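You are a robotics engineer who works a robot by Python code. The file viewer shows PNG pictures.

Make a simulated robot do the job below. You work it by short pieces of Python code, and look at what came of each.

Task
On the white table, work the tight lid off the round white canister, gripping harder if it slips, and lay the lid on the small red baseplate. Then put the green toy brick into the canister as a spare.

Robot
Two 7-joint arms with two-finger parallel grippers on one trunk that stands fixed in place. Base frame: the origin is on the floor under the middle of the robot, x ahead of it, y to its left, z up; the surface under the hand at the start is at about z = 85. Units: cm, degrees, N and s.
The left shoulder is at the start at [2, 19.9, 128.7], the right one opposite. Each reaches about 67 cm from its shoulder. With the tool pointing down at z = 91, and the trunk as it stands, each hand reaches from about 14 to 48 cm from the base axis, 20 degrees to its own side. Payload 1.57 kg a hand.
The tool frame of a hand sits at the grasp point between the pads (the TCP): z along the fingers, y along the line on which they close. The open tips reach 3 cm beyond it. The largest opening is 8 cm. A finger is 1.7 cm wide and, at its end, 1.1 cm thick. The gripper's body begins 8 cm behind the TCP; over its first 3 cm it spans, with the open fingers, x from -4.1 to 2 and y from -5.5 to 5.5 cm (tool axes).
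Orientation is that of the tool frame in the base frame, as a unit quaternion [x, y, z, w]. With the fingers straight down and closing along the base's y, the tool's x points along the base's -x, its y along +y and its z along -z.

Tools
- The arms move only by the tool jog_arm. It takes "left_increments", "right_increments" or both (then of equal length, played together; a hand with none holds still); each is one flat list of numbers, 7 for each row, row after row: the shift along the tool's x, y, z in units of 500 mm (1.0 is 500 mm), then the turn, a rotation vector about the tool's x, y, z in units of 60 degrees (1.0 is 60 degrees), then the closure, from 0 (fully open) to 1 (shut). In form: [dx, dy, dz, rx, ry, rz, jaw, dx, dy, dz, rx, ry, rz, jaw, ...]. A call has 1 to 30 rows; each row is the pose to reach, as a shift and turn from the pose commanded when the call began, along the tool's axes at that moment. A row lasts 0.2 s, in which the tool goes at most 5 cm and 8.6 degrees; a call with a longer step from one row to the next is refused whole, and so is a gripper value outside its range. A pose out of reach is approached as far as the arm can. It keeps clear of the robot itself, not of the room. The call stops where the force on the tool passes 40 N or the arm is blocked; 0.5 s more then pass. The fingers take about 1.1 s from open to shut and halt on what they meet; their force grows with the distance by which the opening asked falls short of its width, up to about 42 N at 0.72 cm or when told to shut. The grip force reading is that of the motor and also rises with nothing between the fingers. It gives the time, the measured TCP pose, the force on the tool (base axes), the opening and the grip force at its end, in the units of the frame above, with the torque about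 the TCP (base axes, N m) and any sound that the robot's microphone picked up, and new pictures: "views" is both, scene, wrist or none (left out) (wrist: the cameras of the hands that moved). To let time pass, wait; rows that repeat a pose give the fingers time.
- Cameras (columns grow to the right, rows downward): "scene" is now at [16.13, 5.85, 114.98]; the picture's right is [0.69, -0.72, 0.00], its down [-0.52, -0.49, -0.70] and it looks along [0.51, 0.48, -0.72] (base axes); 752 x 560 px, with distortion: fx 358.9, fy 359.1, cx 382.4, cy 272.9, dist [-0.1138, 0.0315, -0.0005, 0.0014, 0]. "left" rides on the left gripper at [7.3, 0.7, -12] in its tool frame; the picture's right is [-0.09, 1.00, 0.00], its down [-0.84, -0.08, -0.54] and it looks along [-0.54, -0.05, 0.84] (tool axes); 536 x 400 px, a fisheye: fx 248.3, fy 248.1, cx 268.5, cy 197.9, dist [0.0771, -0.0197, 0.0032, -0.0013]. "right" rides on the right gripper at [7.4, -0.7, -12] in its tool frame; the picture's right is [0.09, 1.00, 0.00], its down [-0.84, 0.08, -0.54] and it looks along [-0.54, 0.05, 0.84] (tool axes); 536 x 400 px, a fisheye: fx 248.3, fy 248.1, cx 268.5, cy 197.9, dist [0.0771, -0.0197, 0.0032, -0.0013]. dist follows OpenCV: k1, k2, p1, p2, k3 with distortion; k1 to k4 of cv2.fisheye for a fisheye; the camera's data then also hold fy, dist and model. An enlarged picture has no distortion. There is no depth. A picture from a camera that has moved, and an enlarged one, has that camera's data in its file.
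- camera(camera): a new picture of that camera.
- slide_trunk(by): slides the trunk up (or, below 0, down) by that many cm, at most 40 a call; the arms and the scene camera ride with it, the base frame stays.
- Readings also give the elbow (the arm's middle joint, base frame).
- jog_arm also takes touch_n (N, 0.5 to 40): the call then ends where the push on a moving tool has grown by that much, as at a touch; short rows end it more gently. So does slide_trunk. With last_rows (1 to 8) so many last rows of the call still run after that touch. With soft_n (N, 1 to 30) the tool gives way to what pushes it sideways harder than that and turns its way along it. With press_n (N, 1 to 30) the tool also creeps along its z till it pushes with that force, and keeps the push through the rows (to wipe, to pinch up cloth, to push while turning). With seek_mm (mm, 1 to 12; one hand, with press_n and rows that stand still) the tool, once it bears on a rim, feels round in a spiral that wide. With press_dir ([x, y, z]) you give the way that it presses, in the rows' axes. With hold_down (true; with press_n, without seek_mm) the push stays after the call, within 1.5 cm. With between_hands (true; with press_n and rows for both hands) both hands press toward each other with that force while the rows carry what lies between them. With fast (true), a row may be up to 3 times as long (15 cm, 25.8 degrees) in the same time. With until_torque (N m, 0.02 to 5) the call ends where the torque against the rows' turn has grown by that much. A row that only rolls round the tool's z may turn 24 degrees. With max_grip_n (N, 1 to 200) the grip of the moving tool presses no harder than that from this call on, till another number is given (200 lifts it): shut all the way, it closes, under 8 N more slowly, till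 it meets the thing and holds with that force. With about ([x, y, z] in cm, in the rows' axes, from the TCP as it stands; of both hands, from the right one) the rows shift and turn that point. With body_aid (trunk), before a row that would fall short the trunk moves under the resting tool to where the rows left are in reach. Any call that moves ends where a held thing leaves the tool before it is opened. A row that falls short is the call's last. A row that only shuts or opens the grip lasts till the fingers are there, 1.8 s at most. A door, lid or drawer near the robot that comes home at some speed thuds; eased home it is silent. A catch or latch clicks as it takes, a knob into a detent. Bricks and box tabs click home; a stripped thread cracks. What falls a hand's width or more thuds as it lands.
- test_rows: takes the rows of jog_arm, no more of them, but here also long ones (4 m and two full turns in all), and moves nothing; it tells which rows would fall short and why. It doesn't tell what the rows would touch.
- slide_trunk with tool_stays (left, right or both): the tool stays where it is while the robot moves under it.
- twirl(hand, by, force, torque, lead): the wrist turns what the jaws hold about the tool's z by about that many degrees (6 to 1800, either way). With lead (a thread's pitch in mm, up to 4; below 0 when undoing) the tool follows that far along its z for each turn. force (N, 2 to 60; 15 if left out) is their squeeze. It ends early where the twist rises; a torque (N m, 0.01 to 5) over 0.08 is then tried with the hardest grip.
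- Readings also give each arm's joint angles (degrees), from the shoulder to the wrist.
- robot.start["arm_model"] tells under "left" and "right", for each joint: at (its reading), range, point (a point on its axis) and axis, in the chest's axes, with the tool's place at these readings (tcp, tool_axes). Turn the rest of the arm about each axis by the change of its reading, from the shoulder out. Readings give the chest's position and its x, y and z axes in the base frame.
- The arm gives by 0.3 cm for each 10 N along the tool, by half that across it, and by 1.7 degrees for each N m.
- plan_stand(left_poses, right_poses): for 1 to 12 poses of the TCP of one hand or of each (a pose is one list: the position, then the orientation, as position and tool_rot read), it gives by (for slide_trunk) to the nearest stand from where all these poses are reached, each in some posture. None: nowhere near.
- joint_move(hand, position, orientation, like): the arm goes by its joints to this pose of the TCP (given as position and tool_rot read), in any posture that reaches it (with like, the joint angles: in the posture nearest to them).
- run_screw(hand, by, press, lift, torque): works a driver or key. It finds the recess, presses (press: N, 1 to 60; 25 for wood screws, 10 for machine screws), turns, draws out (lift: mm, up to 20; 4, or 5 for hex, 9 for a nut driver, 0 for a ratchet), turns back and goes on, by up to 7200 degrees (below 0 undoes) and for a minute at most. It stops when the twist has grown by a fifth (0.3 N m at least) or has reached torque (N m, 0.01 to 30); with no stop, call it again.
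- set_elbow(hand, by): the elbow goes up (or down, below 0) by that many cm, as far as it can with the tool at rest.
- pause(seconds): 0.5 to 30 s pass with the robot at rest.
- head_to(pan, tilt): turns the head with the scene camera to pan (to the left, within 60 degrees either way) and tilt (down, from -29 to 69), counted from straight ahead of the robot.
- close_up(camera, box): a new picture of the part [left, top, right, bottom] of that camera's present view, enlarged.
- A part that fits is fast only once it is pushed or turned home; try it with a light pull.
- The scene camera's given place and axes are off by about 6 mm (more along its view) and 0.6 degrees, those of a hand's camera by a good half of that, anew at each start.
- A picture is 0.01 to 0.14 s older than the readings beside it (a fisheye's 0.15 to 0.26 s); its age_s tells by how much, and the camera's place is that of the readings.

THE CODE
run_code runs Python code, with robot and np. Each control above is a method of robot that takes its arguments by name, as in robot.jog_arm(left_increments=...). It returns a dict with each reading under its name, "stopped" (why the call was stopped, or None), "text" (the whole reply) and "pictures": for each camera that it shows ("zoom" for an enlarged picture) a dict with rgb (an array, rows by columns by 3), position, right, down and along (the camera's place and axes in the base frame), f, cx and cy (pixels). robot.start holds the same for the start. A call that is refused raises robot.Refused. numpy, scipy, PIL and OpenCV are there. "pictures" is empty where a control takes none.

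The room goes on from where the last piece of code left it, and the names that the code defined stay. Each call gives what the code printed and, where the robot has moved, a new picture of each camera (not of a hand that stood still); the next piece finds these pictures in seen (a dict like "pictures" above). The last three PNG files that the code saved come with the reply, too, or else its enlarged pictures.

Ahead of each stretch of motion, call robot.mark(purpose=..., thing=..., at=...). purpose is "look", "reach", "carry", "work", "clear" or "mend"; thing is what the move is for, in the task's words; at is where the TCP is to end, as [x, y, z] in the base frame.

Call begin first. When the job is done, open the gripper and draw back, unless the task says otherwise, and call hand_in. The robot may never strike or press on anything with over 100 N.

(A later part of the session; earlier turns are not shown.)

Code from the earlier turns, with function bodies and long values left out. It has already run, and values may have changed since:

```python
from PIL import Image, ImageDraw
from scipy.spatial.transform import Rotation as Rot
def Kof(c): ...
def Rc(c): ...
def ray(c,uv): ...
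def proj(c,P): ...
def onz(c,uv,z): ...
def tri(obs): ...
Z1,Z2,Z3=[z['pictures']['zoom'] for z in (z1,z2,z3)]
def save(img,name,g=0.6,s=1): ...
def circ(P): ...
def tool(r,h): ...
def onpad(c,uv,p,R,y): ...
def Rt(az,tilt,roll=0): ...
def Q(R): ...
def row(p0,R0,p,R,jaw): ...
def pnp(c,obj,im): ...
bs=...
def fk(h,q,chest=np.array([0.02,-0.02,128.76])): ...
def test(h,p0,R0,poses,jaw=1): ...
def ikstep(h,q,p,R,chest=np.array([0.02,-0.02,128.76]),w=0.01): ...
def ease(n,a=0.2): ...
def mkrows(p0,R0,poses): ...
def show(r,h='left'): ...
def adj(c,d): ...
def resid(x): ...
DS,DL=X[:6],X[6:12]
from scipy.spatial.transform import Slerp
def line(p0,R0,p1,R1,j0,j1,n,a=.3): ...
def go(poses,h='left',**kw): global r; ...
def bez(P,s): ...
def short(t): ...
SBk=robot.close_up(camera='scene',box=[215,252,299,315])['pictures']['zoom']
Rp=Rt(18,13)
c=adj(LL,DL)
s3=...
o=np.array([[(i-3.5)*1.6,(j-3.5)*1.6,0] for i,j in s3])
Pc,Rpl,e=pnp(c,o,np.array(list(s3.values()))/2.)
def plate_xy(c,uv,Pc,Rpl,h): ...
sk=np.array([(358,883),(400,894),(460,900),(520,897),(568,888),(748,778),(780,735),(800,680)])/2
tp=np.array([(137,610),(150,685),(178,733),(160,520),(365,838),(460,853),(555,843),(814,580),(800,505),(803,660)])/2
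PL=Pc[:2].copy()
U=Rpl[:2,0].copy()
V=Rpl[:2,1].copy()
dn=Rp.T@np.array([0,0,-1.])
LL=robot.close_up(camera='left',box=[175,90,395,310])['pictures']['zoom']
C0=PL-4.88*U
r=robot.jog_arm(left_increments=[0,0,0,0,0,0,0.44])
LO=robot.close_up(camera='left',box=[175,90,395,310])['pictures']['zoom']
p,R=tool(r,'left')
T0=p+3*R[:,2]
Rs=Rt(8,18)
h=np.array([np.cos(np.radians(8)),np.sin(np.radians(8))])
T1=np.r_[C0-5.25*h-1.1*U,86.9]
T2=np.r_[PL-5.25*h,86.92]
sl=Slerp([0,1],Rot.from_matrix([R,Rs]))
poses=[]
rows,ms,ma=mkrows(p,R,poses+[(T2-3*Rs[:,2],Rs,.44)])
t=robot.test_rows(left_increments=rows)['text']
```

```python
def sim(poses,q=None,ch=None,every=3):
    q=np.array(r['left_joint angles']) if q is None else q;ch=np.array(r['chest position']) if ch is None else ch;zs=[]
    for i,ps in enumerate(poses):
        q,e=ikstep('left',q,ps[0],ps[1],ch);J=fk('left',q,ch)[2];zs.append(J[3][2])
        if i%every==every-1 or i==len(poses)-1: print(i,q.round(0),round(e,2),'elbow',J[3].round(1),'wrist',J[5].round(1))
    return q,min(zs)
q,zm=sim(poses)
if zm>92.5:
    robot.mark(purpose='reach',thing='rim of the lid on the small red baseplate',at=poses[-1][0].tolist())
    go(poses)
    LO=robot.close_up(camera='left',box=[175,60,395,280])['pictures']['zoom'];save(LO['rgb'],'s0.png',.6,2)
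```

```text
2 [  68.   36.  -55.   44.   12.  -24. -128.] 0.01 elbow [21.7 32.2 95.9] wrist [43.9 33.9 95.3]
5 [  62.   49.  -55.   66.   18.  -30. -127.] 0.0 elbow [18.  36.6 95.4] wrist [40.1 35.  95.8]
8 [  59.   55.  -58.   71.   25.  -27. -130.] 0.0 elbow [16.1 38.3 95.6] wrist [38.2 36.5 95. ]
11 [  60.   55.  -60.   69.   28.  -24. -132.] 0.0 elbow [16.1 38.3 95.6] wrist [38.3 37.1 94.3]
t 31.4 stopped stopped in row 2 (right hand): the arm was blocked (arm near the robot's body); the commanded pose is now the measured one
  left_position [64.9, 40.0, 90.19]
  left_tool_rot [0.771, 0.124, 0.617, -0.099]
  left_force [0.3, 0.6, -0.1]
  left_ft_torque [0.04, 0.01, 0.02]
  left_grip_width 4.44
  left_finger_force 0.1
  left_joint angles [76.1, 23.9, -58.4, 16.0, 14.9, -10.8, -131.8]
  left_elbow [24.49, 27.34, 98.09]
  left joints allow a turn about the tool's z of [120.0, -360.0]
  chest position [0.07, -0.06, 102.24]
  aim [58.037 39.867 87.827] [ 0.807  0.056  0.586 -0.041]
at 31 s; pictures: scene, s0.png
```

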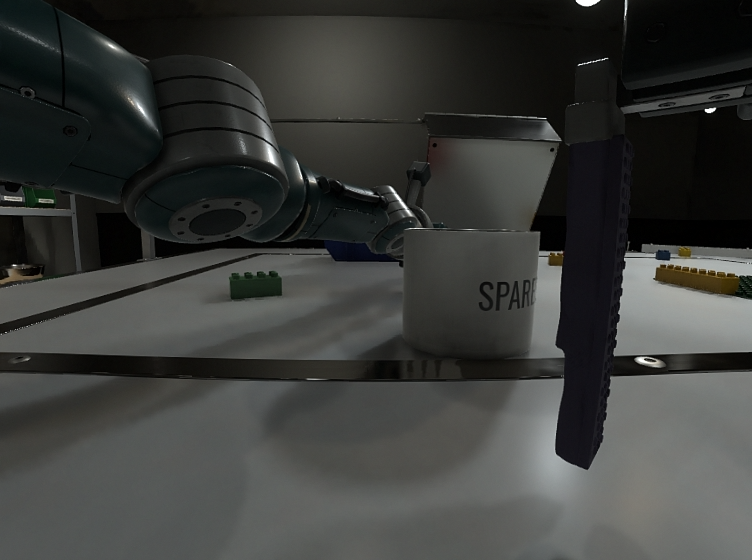

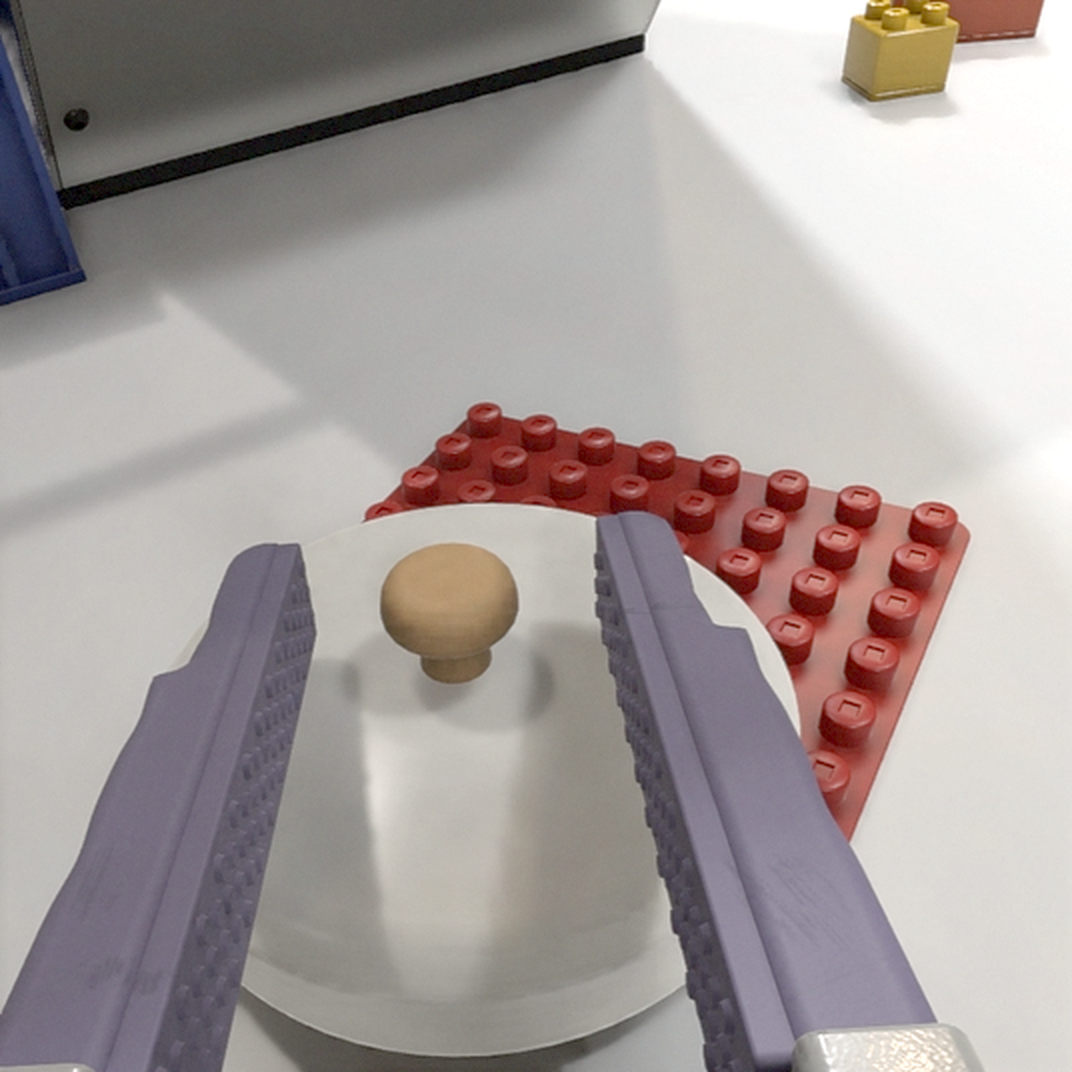

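```python
show(r,'right');pR,RR=tool(r,'right')
for off in ([3,0,0],[3,-3,0],[3,-3,3],[4,-2,4],[0,-4,0],[4,-4,2]):
    o=np.array(off,float);res=[short(test('right',pR,RR,[(pR+o*.1,RR),(pR+o*.3,RR),(pR+o,RR)],0))]
    for d in np.r_[np.eye(3),-np.eye(3)]:
        s_=short(test('right',pR,RR,[(pR+o,RR),(pR+o+3*d,RR)],0));res.append('ok' if not s_ else (s_[0],s_[1][-5:],round(3-s_[2],1)))
    print(off,res)
```

```text
t 31.4 stopped stopped in row 2 (right hand): the arm was blocked (arm near the robot's body); the commanded pose is now the measured one
  right_position [29.12, 4.53, 90.09]
  right_tool_rot [-0.002, 1.0, 0.0, 0.0]
  right_force [-0.7, 0.1, 0.6]
  right_ft_torque [0.01, -0.02, 0.02]
  right_grip_width 8.0
  right_finger_force 0.2
  right_joint angles [94.5, -2.1, -74.1, 84.6, -86.9, 106.0, -92.2]
  right_elbow [25.93, -16.58, 104.56]
  chest position [0.07, -0.06, 102.24]
[3, 0, 0] [None, 'ok', 'ok', (2, ' body', 1.2), 'ok', 'ok', 'ok']
[3, -3, 0] [None, 'ok', 'ok', (2, ' body', 2.0), 'ok', 'ok', 'ok']
[3, -3, 3] [(3, " meet the robot's body", 2.5), (1, ' body', 1.5), (1, ' body', 1.5), (1, ' body', 1.5), (1, ' body', 1.5), (1, ' body', 1.5), (1, ' body', 1.5)]
[4, -2, 4] [(3, " meet the robot's body", 2.5), (1, ' body', 0.4), (1, ' body', 0.4), (1, ' body', 0.4), (1, ' body', 0.4), (1, ' body', 0.4), (1, ' body', 0.4)]
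[0, -4, 0] [None, 'ok', 'ok', (2, ' body', 2.4), 'ok', 'ok', 'ok']
[4, -4, 2] [None, 'ok', 'ok', (2, ' body', 0.3), 'ok', 'ok', 'ok']
at 31 s; pictures: scene
```

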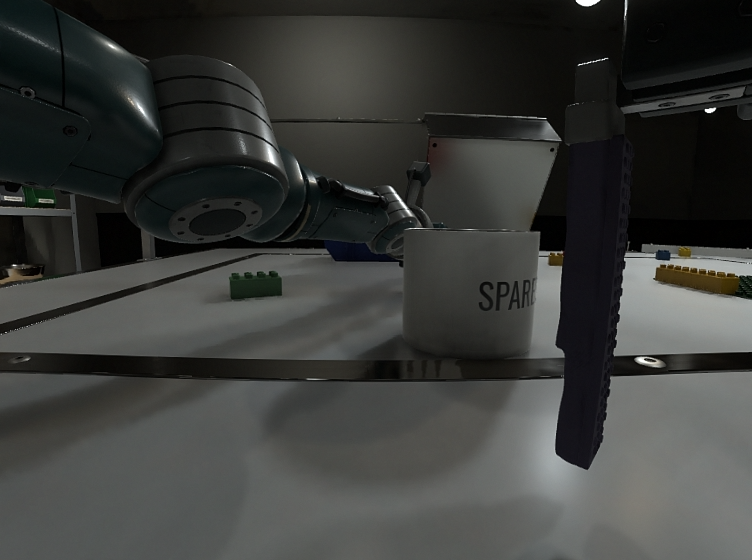

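```python
p,R=tool(r,'left');T0=p+3*R[:,2]
sl=Slerp([0,1],Rot.from_matrix([R,Rs]));poses=[]
for s in ease(12,.35):
    Rk=sl(min(1,s)).as_matrix();T=bez([T0,np.r_[.45*T0[:2]+.55*T1[:2]+[0,-.6],90.1],np.r_[T1[:2]-.6*h,89.6],T1],s);poses.append((T-3*Rk[:,2],Rk,.44))
rr,_,_=mkrows(pR,RR,[(pR+np.array([3,-3,.3])*s,RR,0.) for s in np.sin(np.linspace(0,np.pi/2,13)[1:])])
robot.mark(purpose='reach',thing='rim of the lid on the small red baseplate',at=poses[-1][0].tolist())
go(poses,right_increments=rr);print(r['right_position'],r['right_force'])
LO=robot.close_up(camera='left',box=[175,50,385,260])['pictures']['zoom'];save(LO['rgb'],'s0.png',.8,2)
```

```text
t 34.1 stopped None
  left_position [58.1, 39.83, 87.7]
  left_tool_rot [0.807, 0.055, 0.586, -0.042]
  left_force [-0.2, -0.1, -0.8]
  left_ft_torque [-0.03, 0.02, 0.0]
  left_grip_width 4.44
  left_finger_force 0.1
  left_joint angles [60.9, 55.0, -61.3, 68.0, 27.7, -23.1, -131.4]
  left_elbow [16.11, 38.08, 95.89]
  left joints allow a turn about the tool's z of [110.0, -360.0]
  chest position [0.1, -0.05, 102.29]
  aim [58.037 39.867 87.827] [ 0.807  0.056  0.586 -0.041]
[32.07, 1.63, 90.42] [0.1, 0.0, -0.2]
at 34 s; pictures: scene, right, left, s0.png
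```

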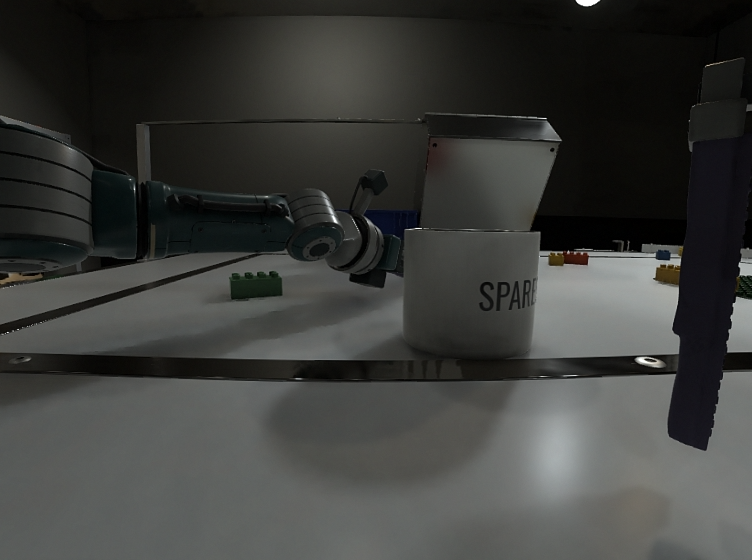

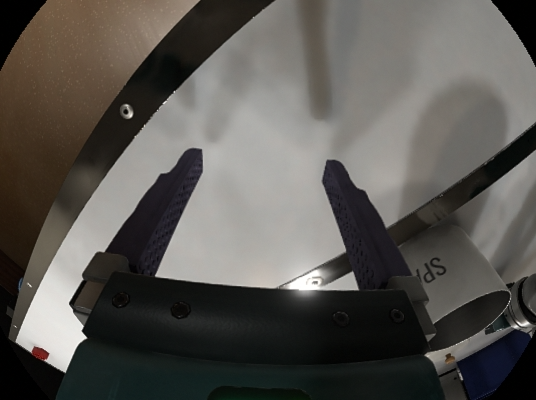

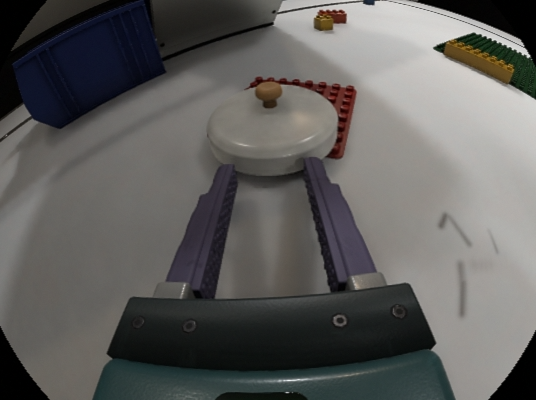

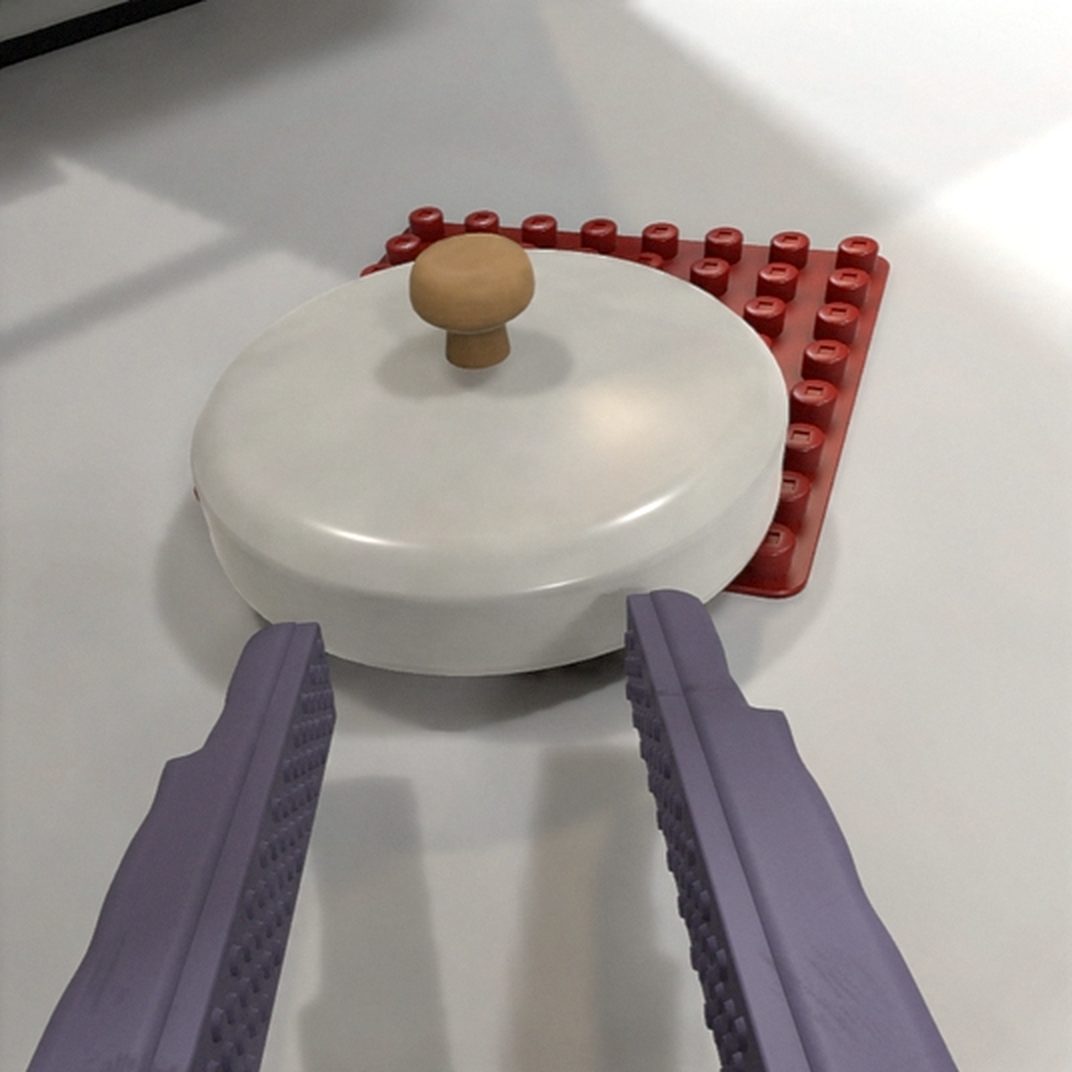

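```python
def rel(Rcmd,d,n,jaw,a=.3,**kw):
    global r
    rows=[]
    for s in ease(n,a): rows+=[*(Rcmd.T@np.array(d,float)*s/50),0,0,0,jaw]
    r=robot.jog_arm(left_increments=[float(v) for v in rows],**kw);show(r);print([l for l in r['text'].split('\n') if 'heard' in l]);return r
def lidview(name='s0.png',box=[165,50,385,270]):
    L=robot.close_up(camera='left',box=box)['pictures']['zoom'];im=save(L['rgb'],name,.8,2);d=ImageDraw.Draw(im);c=adj(L,DL)
    for a in (-6.35,6.35):
        for b in (-6.35,6.35):
            u,v=proj(c,np.r_[PL+a*U+b*V,85.15])*2;d.ellipse([u-4,v-4,u+4,v+4],outline=(0,255,0),width=2)
    im.save(name);return c
robot.mark(purpose='work',thing='lid, slid to the middle of the small red baseplate',at=(T2-3*Rs[:,2]).tolist())
rel(Rs,np.r_[2.6*U,0.03],9,.44,touch_n=4)
c=lidview()
```

```text
t 36.2 stopped None
  left_position [60.71, 39.29, 87.76]
  left_tool_rot [0.807, 0.055, 0.586, -0.042]
  left_force [-0.7, -0.3, 0.8]
  left_ft_torque [-0.02, -0.02, 0.01]
  left_grip_width 4.44
  left_finger_force 0.1
  left_joint angles [66.9, 48.2, -65.9, 56.3, 33.7, -19.8, -137.6]
  left_elbow [18.72, 36.3, 96.27]
  left joints allow a turn about the tool's z of [130.0, -360.0]
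  chest position [0.11, -0.05, 102.29]
[]
at 36 s; pictures: scene, left, s0.png
```

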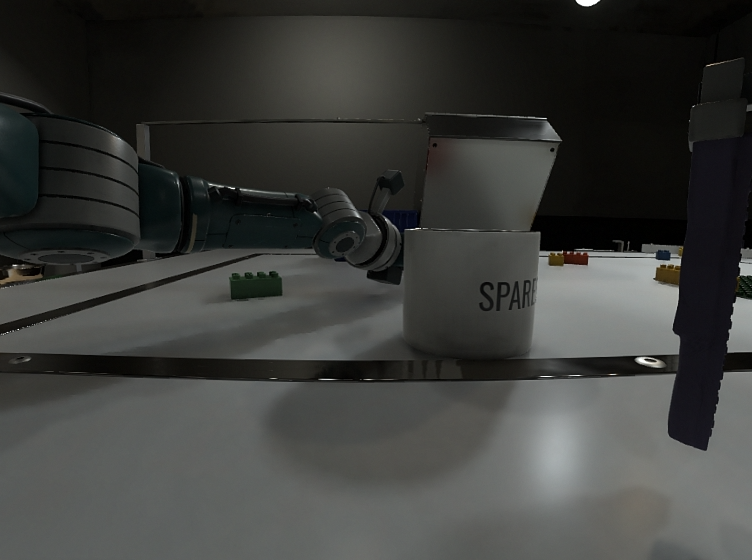

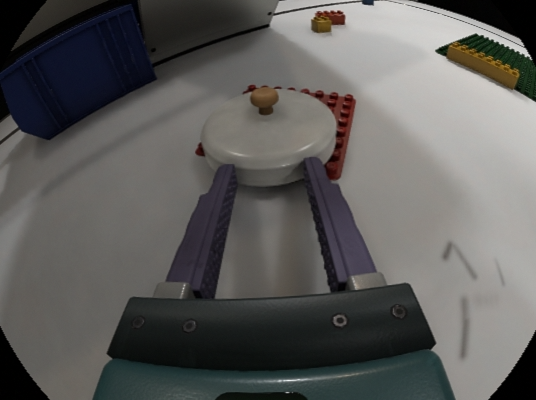

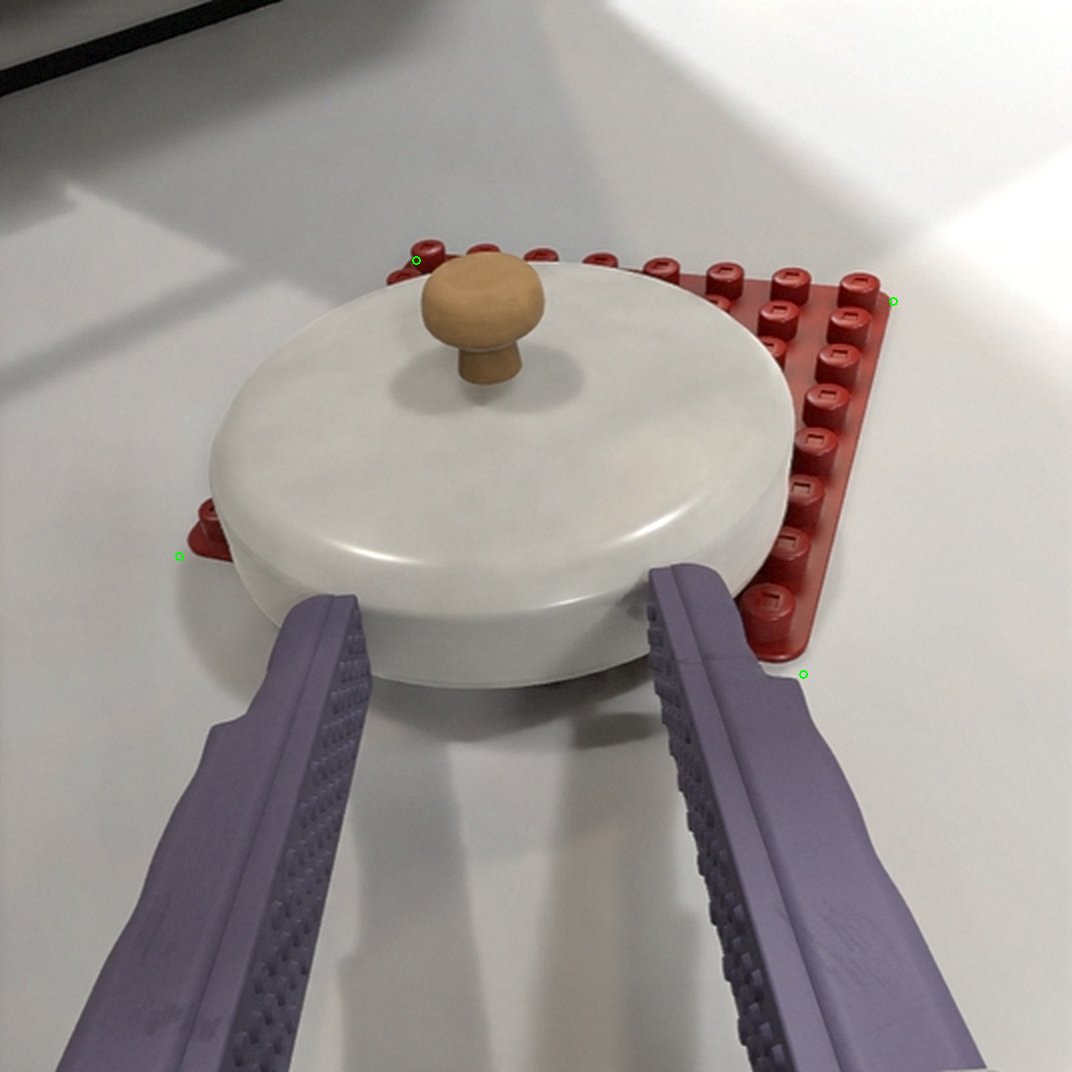

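```python
s4={(0,0):(768,601),(3,0):(816,441),(4,0):(828,397),(5,0):(840,356),(6,0):(851,318),(7,0):(860,283),(7,1):(791,278),(7,2):(726,272),(7,3):(661,267),(7,7):(428,247),(6,1):(779,312)}
o=np.array([[(i-3.5)*1.6,(j-3.5)*1.6,0] for i,j in s4]);Pc4,R4,e=pnp(c,o,np.array(list(s4.values()))/2.);print(Pc4,R4[:,0],R4[:,2],e)
sk=np.array([(232,558),(255,605),(278,628),(372,675),(430,685),(490,688),(570,680),(645,657),(738,596),(775,555)])/2
cc,rad,e=circ(plate_xy(c,sk,Pc4,R4,0));print(cc,rad,e)
d=-(cc[0]*U+cc[1]*V);print(d)
if 2.5<np.linalg.norm(d)<3.8:
    d=d*min(1,3.35/np.linalg.norm(d))
    rel(Rs,np.r_[d,0.03],11,.44,touch_n=4)
    c=lidview()
```

```text
[72.038 39.605 85.853] [ 0.971 -0.24  -0.002] [ 0.002 -0.001  1.   ] 0.20017844842522112
[-3.443  0.106] 5.643532083017063 0.017839649589722093
[ 3.318 -0.923]
t 38.6 stopped None
  left_position [63.74, 38.41, 87.84]
  left_tool_rot [0.807, 0.055, 0.586, -0.042]
  left_force [0.2, -0.8, 0.1]
  left_ft_torque [0.02, 0.01, 0.01]
  left_grip_width 4.46
  left_finger_force 0.3
  left_joint angles [75.7, 36.1, -77.9, 33.8, 55.6, -11.6, -154.1]
  left_elbow [22.2, 31.94, 97.61]
  left joints allow a turn about the tool's z of [200.0, -360.0]
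  chest position [0.12, -0.05, 102.29]
[]
at 39 s; pictures: scene, left, s0.png
```

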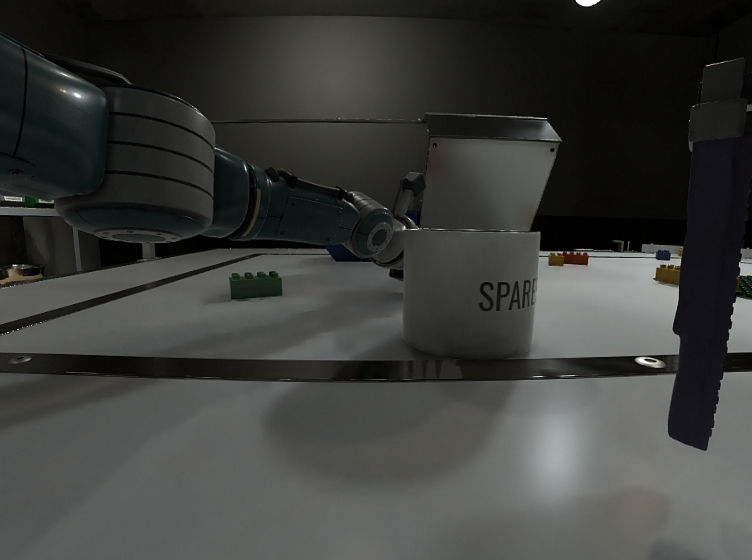

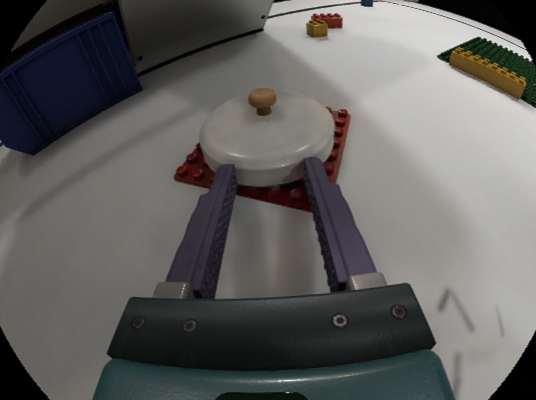

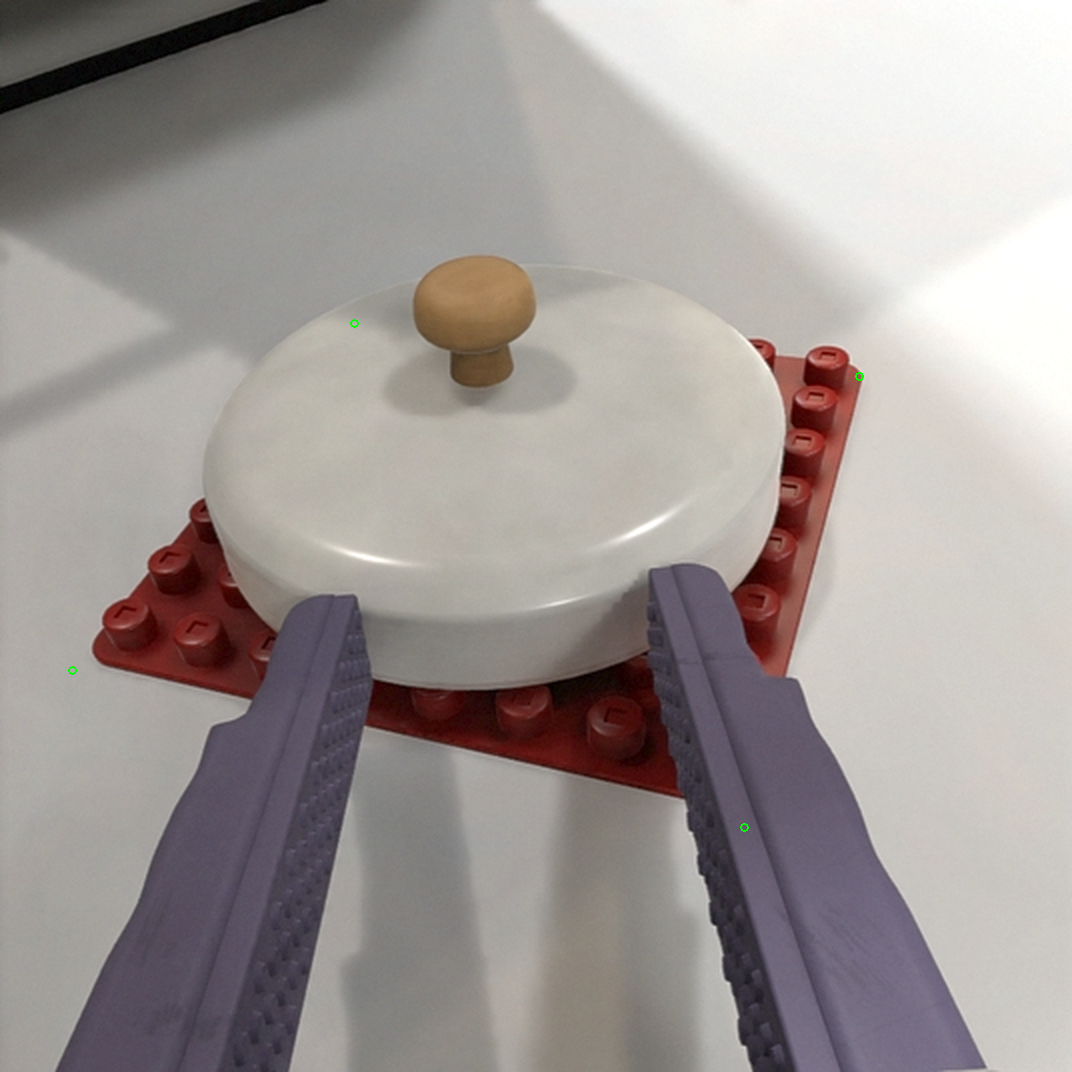

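```python
s5={(0,7):(126,612),(1,7):(171,558),(0,6):(198,627),(0,2):(616,716),(2,0):(757,601),(5,0):(804,439),(6,0):(815,396),(7,0):(828,356)}
o=np.array([[(i-3.5)*1.6,(j-3.5)*1.6,0] for i,j in s5]);Pc5,R5,e=pnp(c,o,np.array(list(s5.values()))/2.);print(Pc5,R5[:,0],e)
sk=np.array([(225,555),(245,598),(276,633),(372,678),(430,688),(480,689),(560,681),(645,654),(733,593),(770,545)])/2
print('lid',circ(plate_xy(c,sk,Pc5,R5,0)))
lowb={(0,0):(197,190),(1,0):(315,184),(2,0):(429,178),(3,0):(540,173),(0,1):(187,176),(1,1):(302,170),(2,1):(413,165),(3,1):(521,160)}
B=np.array([tri([(adj(Z2,DS),bs[k_]),(adj(SBk,DS),lowb[k_])])[0] for k_ in bs]);BC=B.mean(0);dv=(B[3]+B[7]-B[0]-B[4])/2;baz=np.degrees(np.arctan2(dv[1],dv[0]));print(BC,dv,np.linalg.norm(dv),baz)
print(tri([(adj(Z2,DS),(266,409)),(adj(SBk,DS),(153,404))]),tri([(adj(Z2,DS),(540,343)),(adj(SBk,DS),(607,367))]))
p,R=tool(r,'left');T0=p+3*R[:,2]
Rb=Rt(baz,66);G=np.r_[BC[:2],86.5];Tp=G-4.2*Rb[:,2]
sl=Slerp([0,1],Rot.from_matrix([R,Rb]));poses=[]
for s in ease(20,.35):
    Rk=sl(min(1,s)**1.25).as_matrix();T=bez([T0,T0+[-8,0,3],Tp+[5,-3,4],Tp],s);poses.append((T-3*Rk[:,2],Rk,.44-.12*s))
q,zm=sim(poses+[(G-2*Rb[:,2],Rb)]);print(zm)
CAN=np.array([42.85,21.52]);Rcn=Rt(-15,76);hz=Rcn[:2,2]/np.linalg.norm(Rcn[:2,2]);Gc=np.r_[CAN+.55*hz,87.2];D=np.array([0,0,13.])
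more=[(G-2*Rb[:,2],Rb,.6),(Gc+[0,0,10]-2*Rcn[:,2]-D,Rcn,.6),(Gc-2*Rcn[:,2]-D,Rcn,.6)]
sim(more,q,every=1)
rows,ms,ma=mkrows(p,R,poses+more);print(robot.test_rows(left_increments=rows)['text'],mkrows(p,R,poses)[1:])
```

```text
[71.801 39.126 86.32 ] [ 0.992 -0.123  0.036] 4.604890380318226
lid (array([-0.234,  0.548]), np.float64(5.534060655994259), np.float64(0.10739223803923362))
[38.624 49.682 88.053] [ 4.491 -1.609 -0.009] 4.77013886725754 -19.707057910931336
(array([35.169, 49.346, 85.139]), [np.float64(0.003079927287078995), np.float64(0.003079927287075363)]) (array([41.04 , 47.136, 85.168]), [np.float64(0.002981135548641249), np.float64(0.002981135548633848)])
2 [  73.   43.  -73.   46.   45.  -17. -146.] 0.01 elbow [20.8 34.3 97.5] wrist [42.8 35.9 95.2]
5 [  76.   57.  -75.   67.   53.  -27. -150.] 0.01 elbow [17.  38.5 99.2] wrist [39.2 37.7 98.6]
8 [  84.   73.  -77.   81.   78.  -41. -172.] 0.08 elbow [ 11.4  42.1 101.9] wrist [ 33.5  42.  104.2]
11 [ 154.   81. -147.   93.   87.  -52. -172.] 3.72 elbow [  6.3  43.3 105.8] wrist [ 28.4  42.9 108.4]
14 [ 163.   85. -147.   97.   84.  -73. -172.] 7.85 elbow [  5.2  43.6 104.8] wrist [ 26.6  42.6 110.8]
17 [ 163.   85. -147.   97.   85.  -80. -172.] 9.93 elbow [  5.3  43.6 105. ] wrist [ 26.6  42.2 111. ]
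20 [ 150.   83. -147.   96.   83.  -67. -172.] 9.46 elbow [  6.3  43.4 105. ] wrist [ 28.4  42.1 105.9]
97.47957216509977
0 [ 150.   83. -147.   96.   83.  -67. -172.] 9.46 elbow [  6.3  43.4 105. ] wrist [ 28.4  42.1 105.9]
1 [ 123.   41. -130.   90.  109.  -62. -156.] 0.02 elbow [ 19.4  34.  111.4] wrist [ 38.   22.8 106.5]
2 [ 109.   39. -134.   89.  100.  -47. -151.] 0.01 elbow [ 21.5  33.3 107.1] wrist [38.  22.8 96.5]
left hand would fall short: row 10, 11, 12, 13, 14, 15, 16, 17, 18, 19, 20, 21, 22 (row 10: joint 7 at its end (1 is at the shoulder); short by 2.6 cm and 4.0 degrees; another posture of the arm reaches the last pose; with body_aid the robot looks for a place from which the rows are in reach) (np.float64(2.9), np.float64(4.82))
at 39 s; pictures: scene
```

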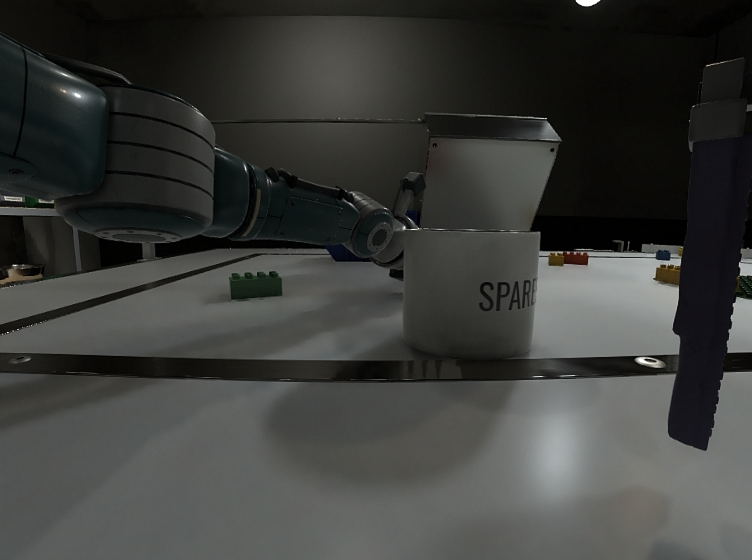

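```python
s5[(0,1)]=s5.pop((0,2));o=np.array([[(i-3.5)*1.6,(j-3.5)*1.6,0] for i,j in s5]);Pc5,R5,e=pnp(c,o,np.array(list(s5.values()))/2.);print(Pc5,R5[:,0],e,'lid',circ(plate_xy(c,sk,Pc5,R5,0)))
baz=-20.2;G=np.array([38.63,49.7,86.5])
for tb,rise in ((74,0),(70,0),(76,14)):
    Rb=Rt(baz,tb,-180);Tp=G-4.0*Rb[:,2];poses=[];D=np.array([0,0,rise])
    for s in ease(26,.2):
        w=min(1,s)**1.15
        Rk=Rt(8+(baz-8)*w**2,18+(tb-18)*s,-180*w);T=bez([T0,T0+[-10,0,5],Tp+[5,-2,4]-D,Tp-D],s);poses.append((T-3*Rk[:,2],Rk,.44-.12*s))
    print('---',tb,rise)
    q,zm=sim(poses+[(G-2*Rb[:,2]-D,Rb)],every=5)
    Rcn=Rt(-15,76,-180);D2=np.array([0,0,16.])
    more=[(G-2*Rb[:,2]-D,Rb,.6),(Gc+[0,0,10]-2*Rcn[:,2]-D2,Rcn,.6),(Gc-2*Rcn[:,2]-D2,Rcn,.6)]
    sim(more[1:],q,every=1)
    rows,ms,ma=mkrows(p,R,poses+more);print(robot.test_rows(left_increments=rows)['text'],mkrows(p,R,poses)[1:])
```

```text
[72.244 39.463 85.789] [ 0.971 -0.24   0.002] 0.3306249489667703 lid (array([-0.288,  0.028]), np.float64(5.618633273667754), np.float64(0.013930177465658219))
--- 74 0
4 [  74.   50.  -69.   59.   49.  -30. -134.] 0.01 elbow [19.1 36.5 98.4] wrist [41.3 36.2 98.5]
9 [  77.   64.  -61.   76.   67.  -54. -109.] 0.0 elbow [ 14.5  40.4 100.7] wrist [ 36.1  39.8 105.9]
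14 [ 82.  71. -56.  72.  81. -76. -84.] 0.0 elbow [ 12.   41.8 102.4] wrist [ 32.2  45.3 111. ]
19 [ 91.  69. -56.  54.  80. -96. -60.] 0.0 elbow [ 12.8  41.3 104. ] wrist [ 30.7  50.5 113.5]
24 [  97.   63.  -59.   39.   74. -104.  -46.] 0.0 elbow [ 14.7  40.2 105.2] wrist [ 31.3  52.3 113.4]
26 [ 86.  64. -58.  43.  79. -96. -43.] 0.02 elbow [ 14.5  40.5 102.9] wrist [ 32.7  51.9 108.6]
0 [ 73.  45. -62.  91.  72. -93.  25.] 0.05 elbow [20.3 35.  98. ] wrist [ 38.1  22.8 103.5]
1 [ 61.  44. -66.  87.  64. -78.  24.] 0.01 elbow [19.2 34.6 94. ] wrist [38.  22.8 93.5]
every row is in reach (np.float64(1.75), np.float64(8.55))
--- 70 0
4 [  73.   50.  -69.   59.   48.  -30. -133.] 0.01 elbow [19.  36.5 98.3] wrist [41.2 36.2 98.3]
9 [  75.   66.  -60.   78.   66.  -52. -107.] 0.0 elbow [ 14.   40.7 100.4] wrist [ 35.7  39.8 105.4]
14 [ 79.  74. -55.  75.  82. -72. -83.] 0.0 elbow [ 10.9  42.3 102.1] wrist [ 31.3  45.4 110.4]
19 [ 87.  73. -54.  60.  84. -92. -59.] 0.0 elbow [ 11.1  42.2 103.3] wrist [ 29.2  50.8 112.8]
24 [  92.   69.  -56.   47.   79. -102.  -44.] 0.0 elbow [ 12.7  41.4 104.2] wrist [ 29.6  53.  112.8]
26 [ 82.  69. -56.  49.  83. -93. -42.] 0.01 elbow [ 12.9  41.4 102.3] wrist [ 31.3  52.4 108.1]
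0 [ 73.  45. -62.  91.  72. -93.  25.] 0.05 elbow [20.3 35.1 98.1] wrist [ 38.1  22.9 103.5]
1 [ 61.  44. -67.  87.  64. -78.  24.] 0.01 elbow [19.2 34.7 94.1] wrist [38.  22.8 93.5]
every row is in reach (np.float64(1.77), np.float64(8.52))
--- 76 14
4 [  74.   49.  -69.   58.   49.  -30. -134.] 0.01 elbow [19.1 36.4 98.2] wrist [41.4 36.2 98.1]
9 [  71.   64.  -62.   75.   65.  -48. -107.] 0.0 elbow [14.3 40.4 99.4] wrist [ 36.3  39.8 102. ]
14 [ 67.  74. -59.  75.  83. -59. -83.] 0.0 elbow [ 10.8  42.2 100.1] wrist [ 32.7  45.3 102.4]
19 [ 67.  74. -60.  61.  91. -72. -60.] 0.0 elbow [ 10.7  42.2 100. ] wrist [ 31.4  50.3 100.9]
24 [ 70.  69. -62.  48.  89. -81. -44.] 0.0 elbow [12.8 41.3 99.6] wrist [32.2 52.  99.7]
26 [ 65.  62. -63.  38.  89. -74. -48.] 0.02 elbow [14.8 39.8 97.7] wrist [33.4 51.6 94.8]
0 [ 75.  45. -65.  91.  73. -91.  26.] 0.05 elbow [20.3 35.2 98.6] wrist [ 38.1  22.9 103.5]
1 [ 63.  44. -70.  87.  65. -77.  25.] 0.01 elbow [19.3 34.8 94.6] wrist [38.  22.8 93.5]
every row is in reach (np.float64(1.78), np.float64(8.56))
at 39 s; pictures: scene
```

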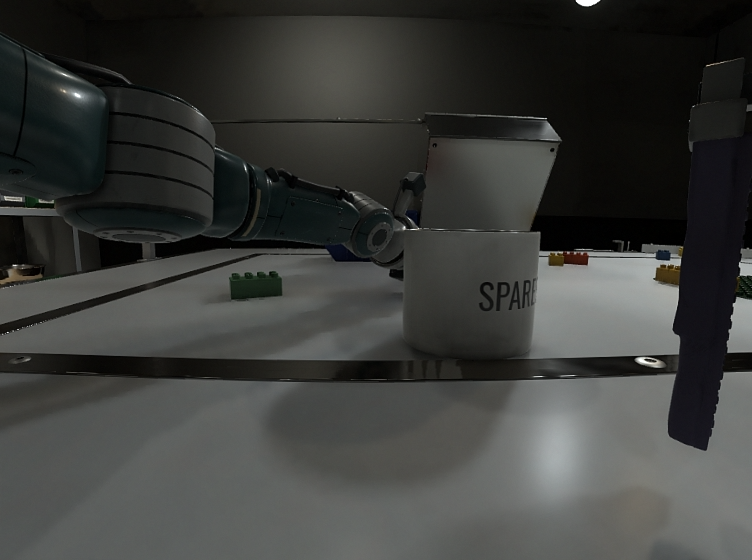

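```python
tb=72;Rb=Rt(baz,tb,-180);Tp=G-3.6*Rb[:,2];poses=[]
for s in ease(27,.2):
    w=min(1,s)**1.15
    Rk=Rt(8+(baz-8)*w**2,18+(tb-18)*s,-180*w);T=bez([T0,T0+[-11,0,5],Tp+[5,-2,3.5],Tp],s);poses.append((T-3*Rk[:,2],Rk,.44-.1*s))
body=np.array([[x,y,z] for x in (-2.2,2.2) for y in (-5.5,5.5) for z in (-8,-11)]+[[-4.1,y,z] for y in (-1.6,1.6) for z in (-8,-11)]+[[x,y,z] for x in (5,10) for y in (-2,3) for z in (-10,-16)])
tips=np.array([[x,y,3] for x in (-.85,.85) for y in (-3.4,-2.2,2.2,3.4)])
for i,(a,b,_) in enumerate(poses):
    Bp=a+body@b.T;Tq=a+tips@b.T
    if i<7 or i%5==1: print(i,'body z',Bp[:,2].min().round(1),'can',(np.linalg.norm(Bp[:,:2]-CAN,axis=1).min()-5.3).round(1),'tip z',Tq[:,2].min().round(2),'lid',np.linalg.norm(Tq[:,:2]-(T0[:2]+5.3*h),axis=1).min().round(2))
rows,ms,ma=mkrows(p,R,poses+[(poses[-1][0]+[0,0,1.5],Rb,.34)]);t=robot.test_rows(left_increments=rows)['text'];print(t,ms,ma)
if t.startswith('every') and ma<8.6:
    robot.mark(purpose='reach',thing='green toy brick',at=(G-2*Rb[:,2]).tolist())
    go(poses)
    LBk=robot.close_up(camera='left',box=[190,90,350,250])['pictures']['zoom'];save(LBk['rgb'],'s0.png',.7,2)
```

```text
0 body z 86.5 can 9.0 tip z 86.15 lid 5.61
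1 body z 86.8 can 8.8 tip z 86.27 lid 5.94
2 body z 87.3 can 8.4 tip z 86.44 lid 6.5
3 body z 88.0 can 7.9 tip z 86.66 lid 7.3
4 body z 88.8 can 7.4 tip z 86.9 lid 8.35
5 body z 89.9 can 7.1 tip z 87.16 lid 9.58
6 body z 90.8 can 7.1 tip z 87.41 lid 10.75
11 body z 94.1 can 10.7 tip z 88.7 lid 17.67
16 body z 97.2 can 15.8 tip z 89.76 lid 24.99
21 body z 98.7 can 19.4 tip z 90.05 lid 32.16
26 body z 99.2 can 20.0 tip z 89.66 lid 34.95
every row is in reach 1.7 8.21
t 45.1 stopped stopped in row 27 (left hand): the arm was blocked (arm near the robot's body); the commanded pose is now the measured one
  left_position [36.87, 50.44, 92.98]
  left_tool_rot [0.183, 0.97, -0.026, 0.158]
  left_force [-0.9, -0.6, -0.6]
  left_ft_torque [-0.03, -0.01, 0.0]
  left_grip_width 5.35
  left_finger_force 0.1
  left_joint angles [88.0, 61.5, -37.8, 40.7, 62.3, -107.4, -48.3]
  left_elbow [15.01, 40.19, 103.4]
  left joints allow a turn about the tool's z of [20.0, -230.0]
  chest position [0.02, 0.11, 102.03]
  aim [36.716 50.404 92.777] [ 0.173  0.972 -0.027  0.154]
at 45 s; pictures: scene, left, s0.png
```

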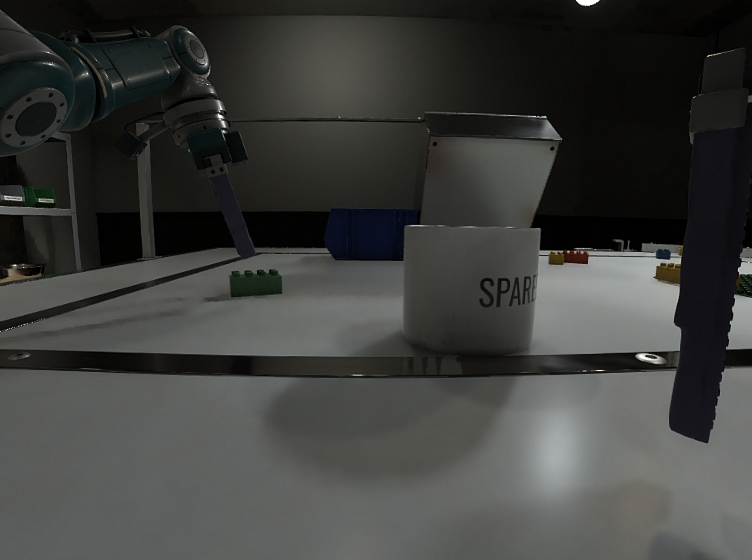

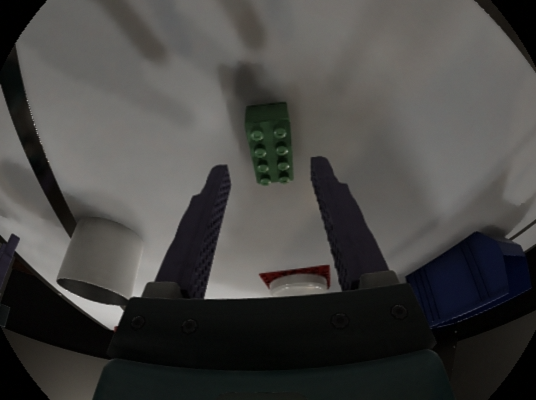

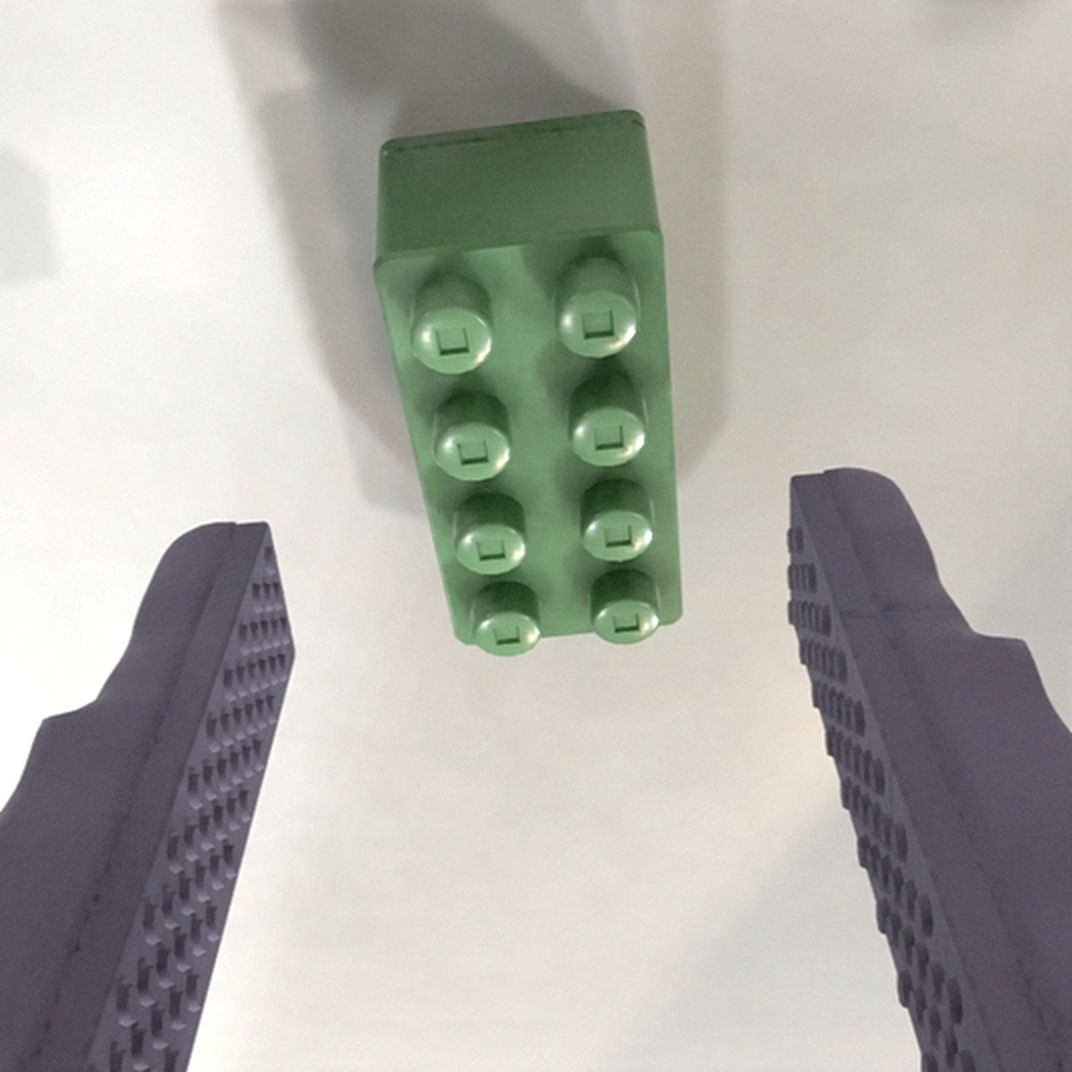

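```python
c=adj(LBk,DL)
sb={(0,0):(452,339),(1,0):(472,451),(2,0):(490,548),(3,0):(507,634),(0,1):(597,323),(1,1):(608,436),(2,1):(617,535),(3,1):(626,621)}
o=np.array([[(i-1.5)*1.6,(j-.5)*1.6,0] for i,j in sb]);Pb,Rbk,e=pnp(c,o,np.array(list(sb.values()))/2.);a2=np.degrees(np.arctan2(Rbk[1,0],Rbk[0,0]));print(Pb,a2,e)
p,R=tool(r,'left')
G=np.r_[.7*Pb[:2]+.3*G[:2],86.6];Rb=Rt((a2+baz)/2,72,-180);pgb=G-2*Rb[:,2]
poses=line(p,R,pgb,Rb,.34,.42,7,.25)
rows,ms,ma=mkrows(p,R,poses);t=robot.test_rows(left_increments=rows)['text'];print(t)
if t.startswith('every') and np.linalg.norm(Pb[:2]-[38.63,49.7])<.6:
    robot.mark(purpose='reach',thing='green toy brick',at=pgb.tolist())
    go(poses)
    if r['stopped'] is None:
        r=robot.jog_arm(left_increments=[0,0,0,0,0,0,1.0],max_grip_n=18);show(r)
```

```text
[38.736 49.907 87.738] -19.70896038694336 0.14988073896561716
every row is in reach
t 46.9 stopped None
  left_position [38.2, 50.07, 88.42]
  left_tool_rot [0.169, 0.973, -0.028, 0.155]
  left_force [0.9, -0.1, -0.1]
  left_ft_torque [-0.03, -0.01, -0.01]
  left_grip_width 4.74
  left_finger_force 0.1
  left_joint angles [77.3, 61.6, -35.6, 43.2, 65.9, -100.6, -45.2]
  left_elbow [14.94, 39.84, 101.3]
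  left joints allow a turn about the tool's z of [120.0, -220.0]
  chest position [0.02, 0.11, 102.03]
  aim [38.123 50.056 88.502] [ 0.171  0.973 -0.027  0.154]
t 48.4 stopped None
  left_position [38.2, 50.07, 88.41]
  left_tool_rot [0.169, 0.973, -0.028, 0.155]
  left_force [0.1, -0.2, -0.6]
  left_mean force [0.1, 0.09, -0.22]
  left_ft_torque [0.02, 0.02, -0.01]
  left_grip_width 3.13
  left_finger_force 15.2
  left_joint angles [77.2, 61.6, -35.6, 43.2, 65.9, -100.6, -45.2]
  left_elbow [14.94, 39.84, 101.3]
  left joints allow a turn about the tool's z of [120.0, -220.0]
  chest position [0.02, 0.11, 102.03]
at 48 s; pictures: scene, left
```

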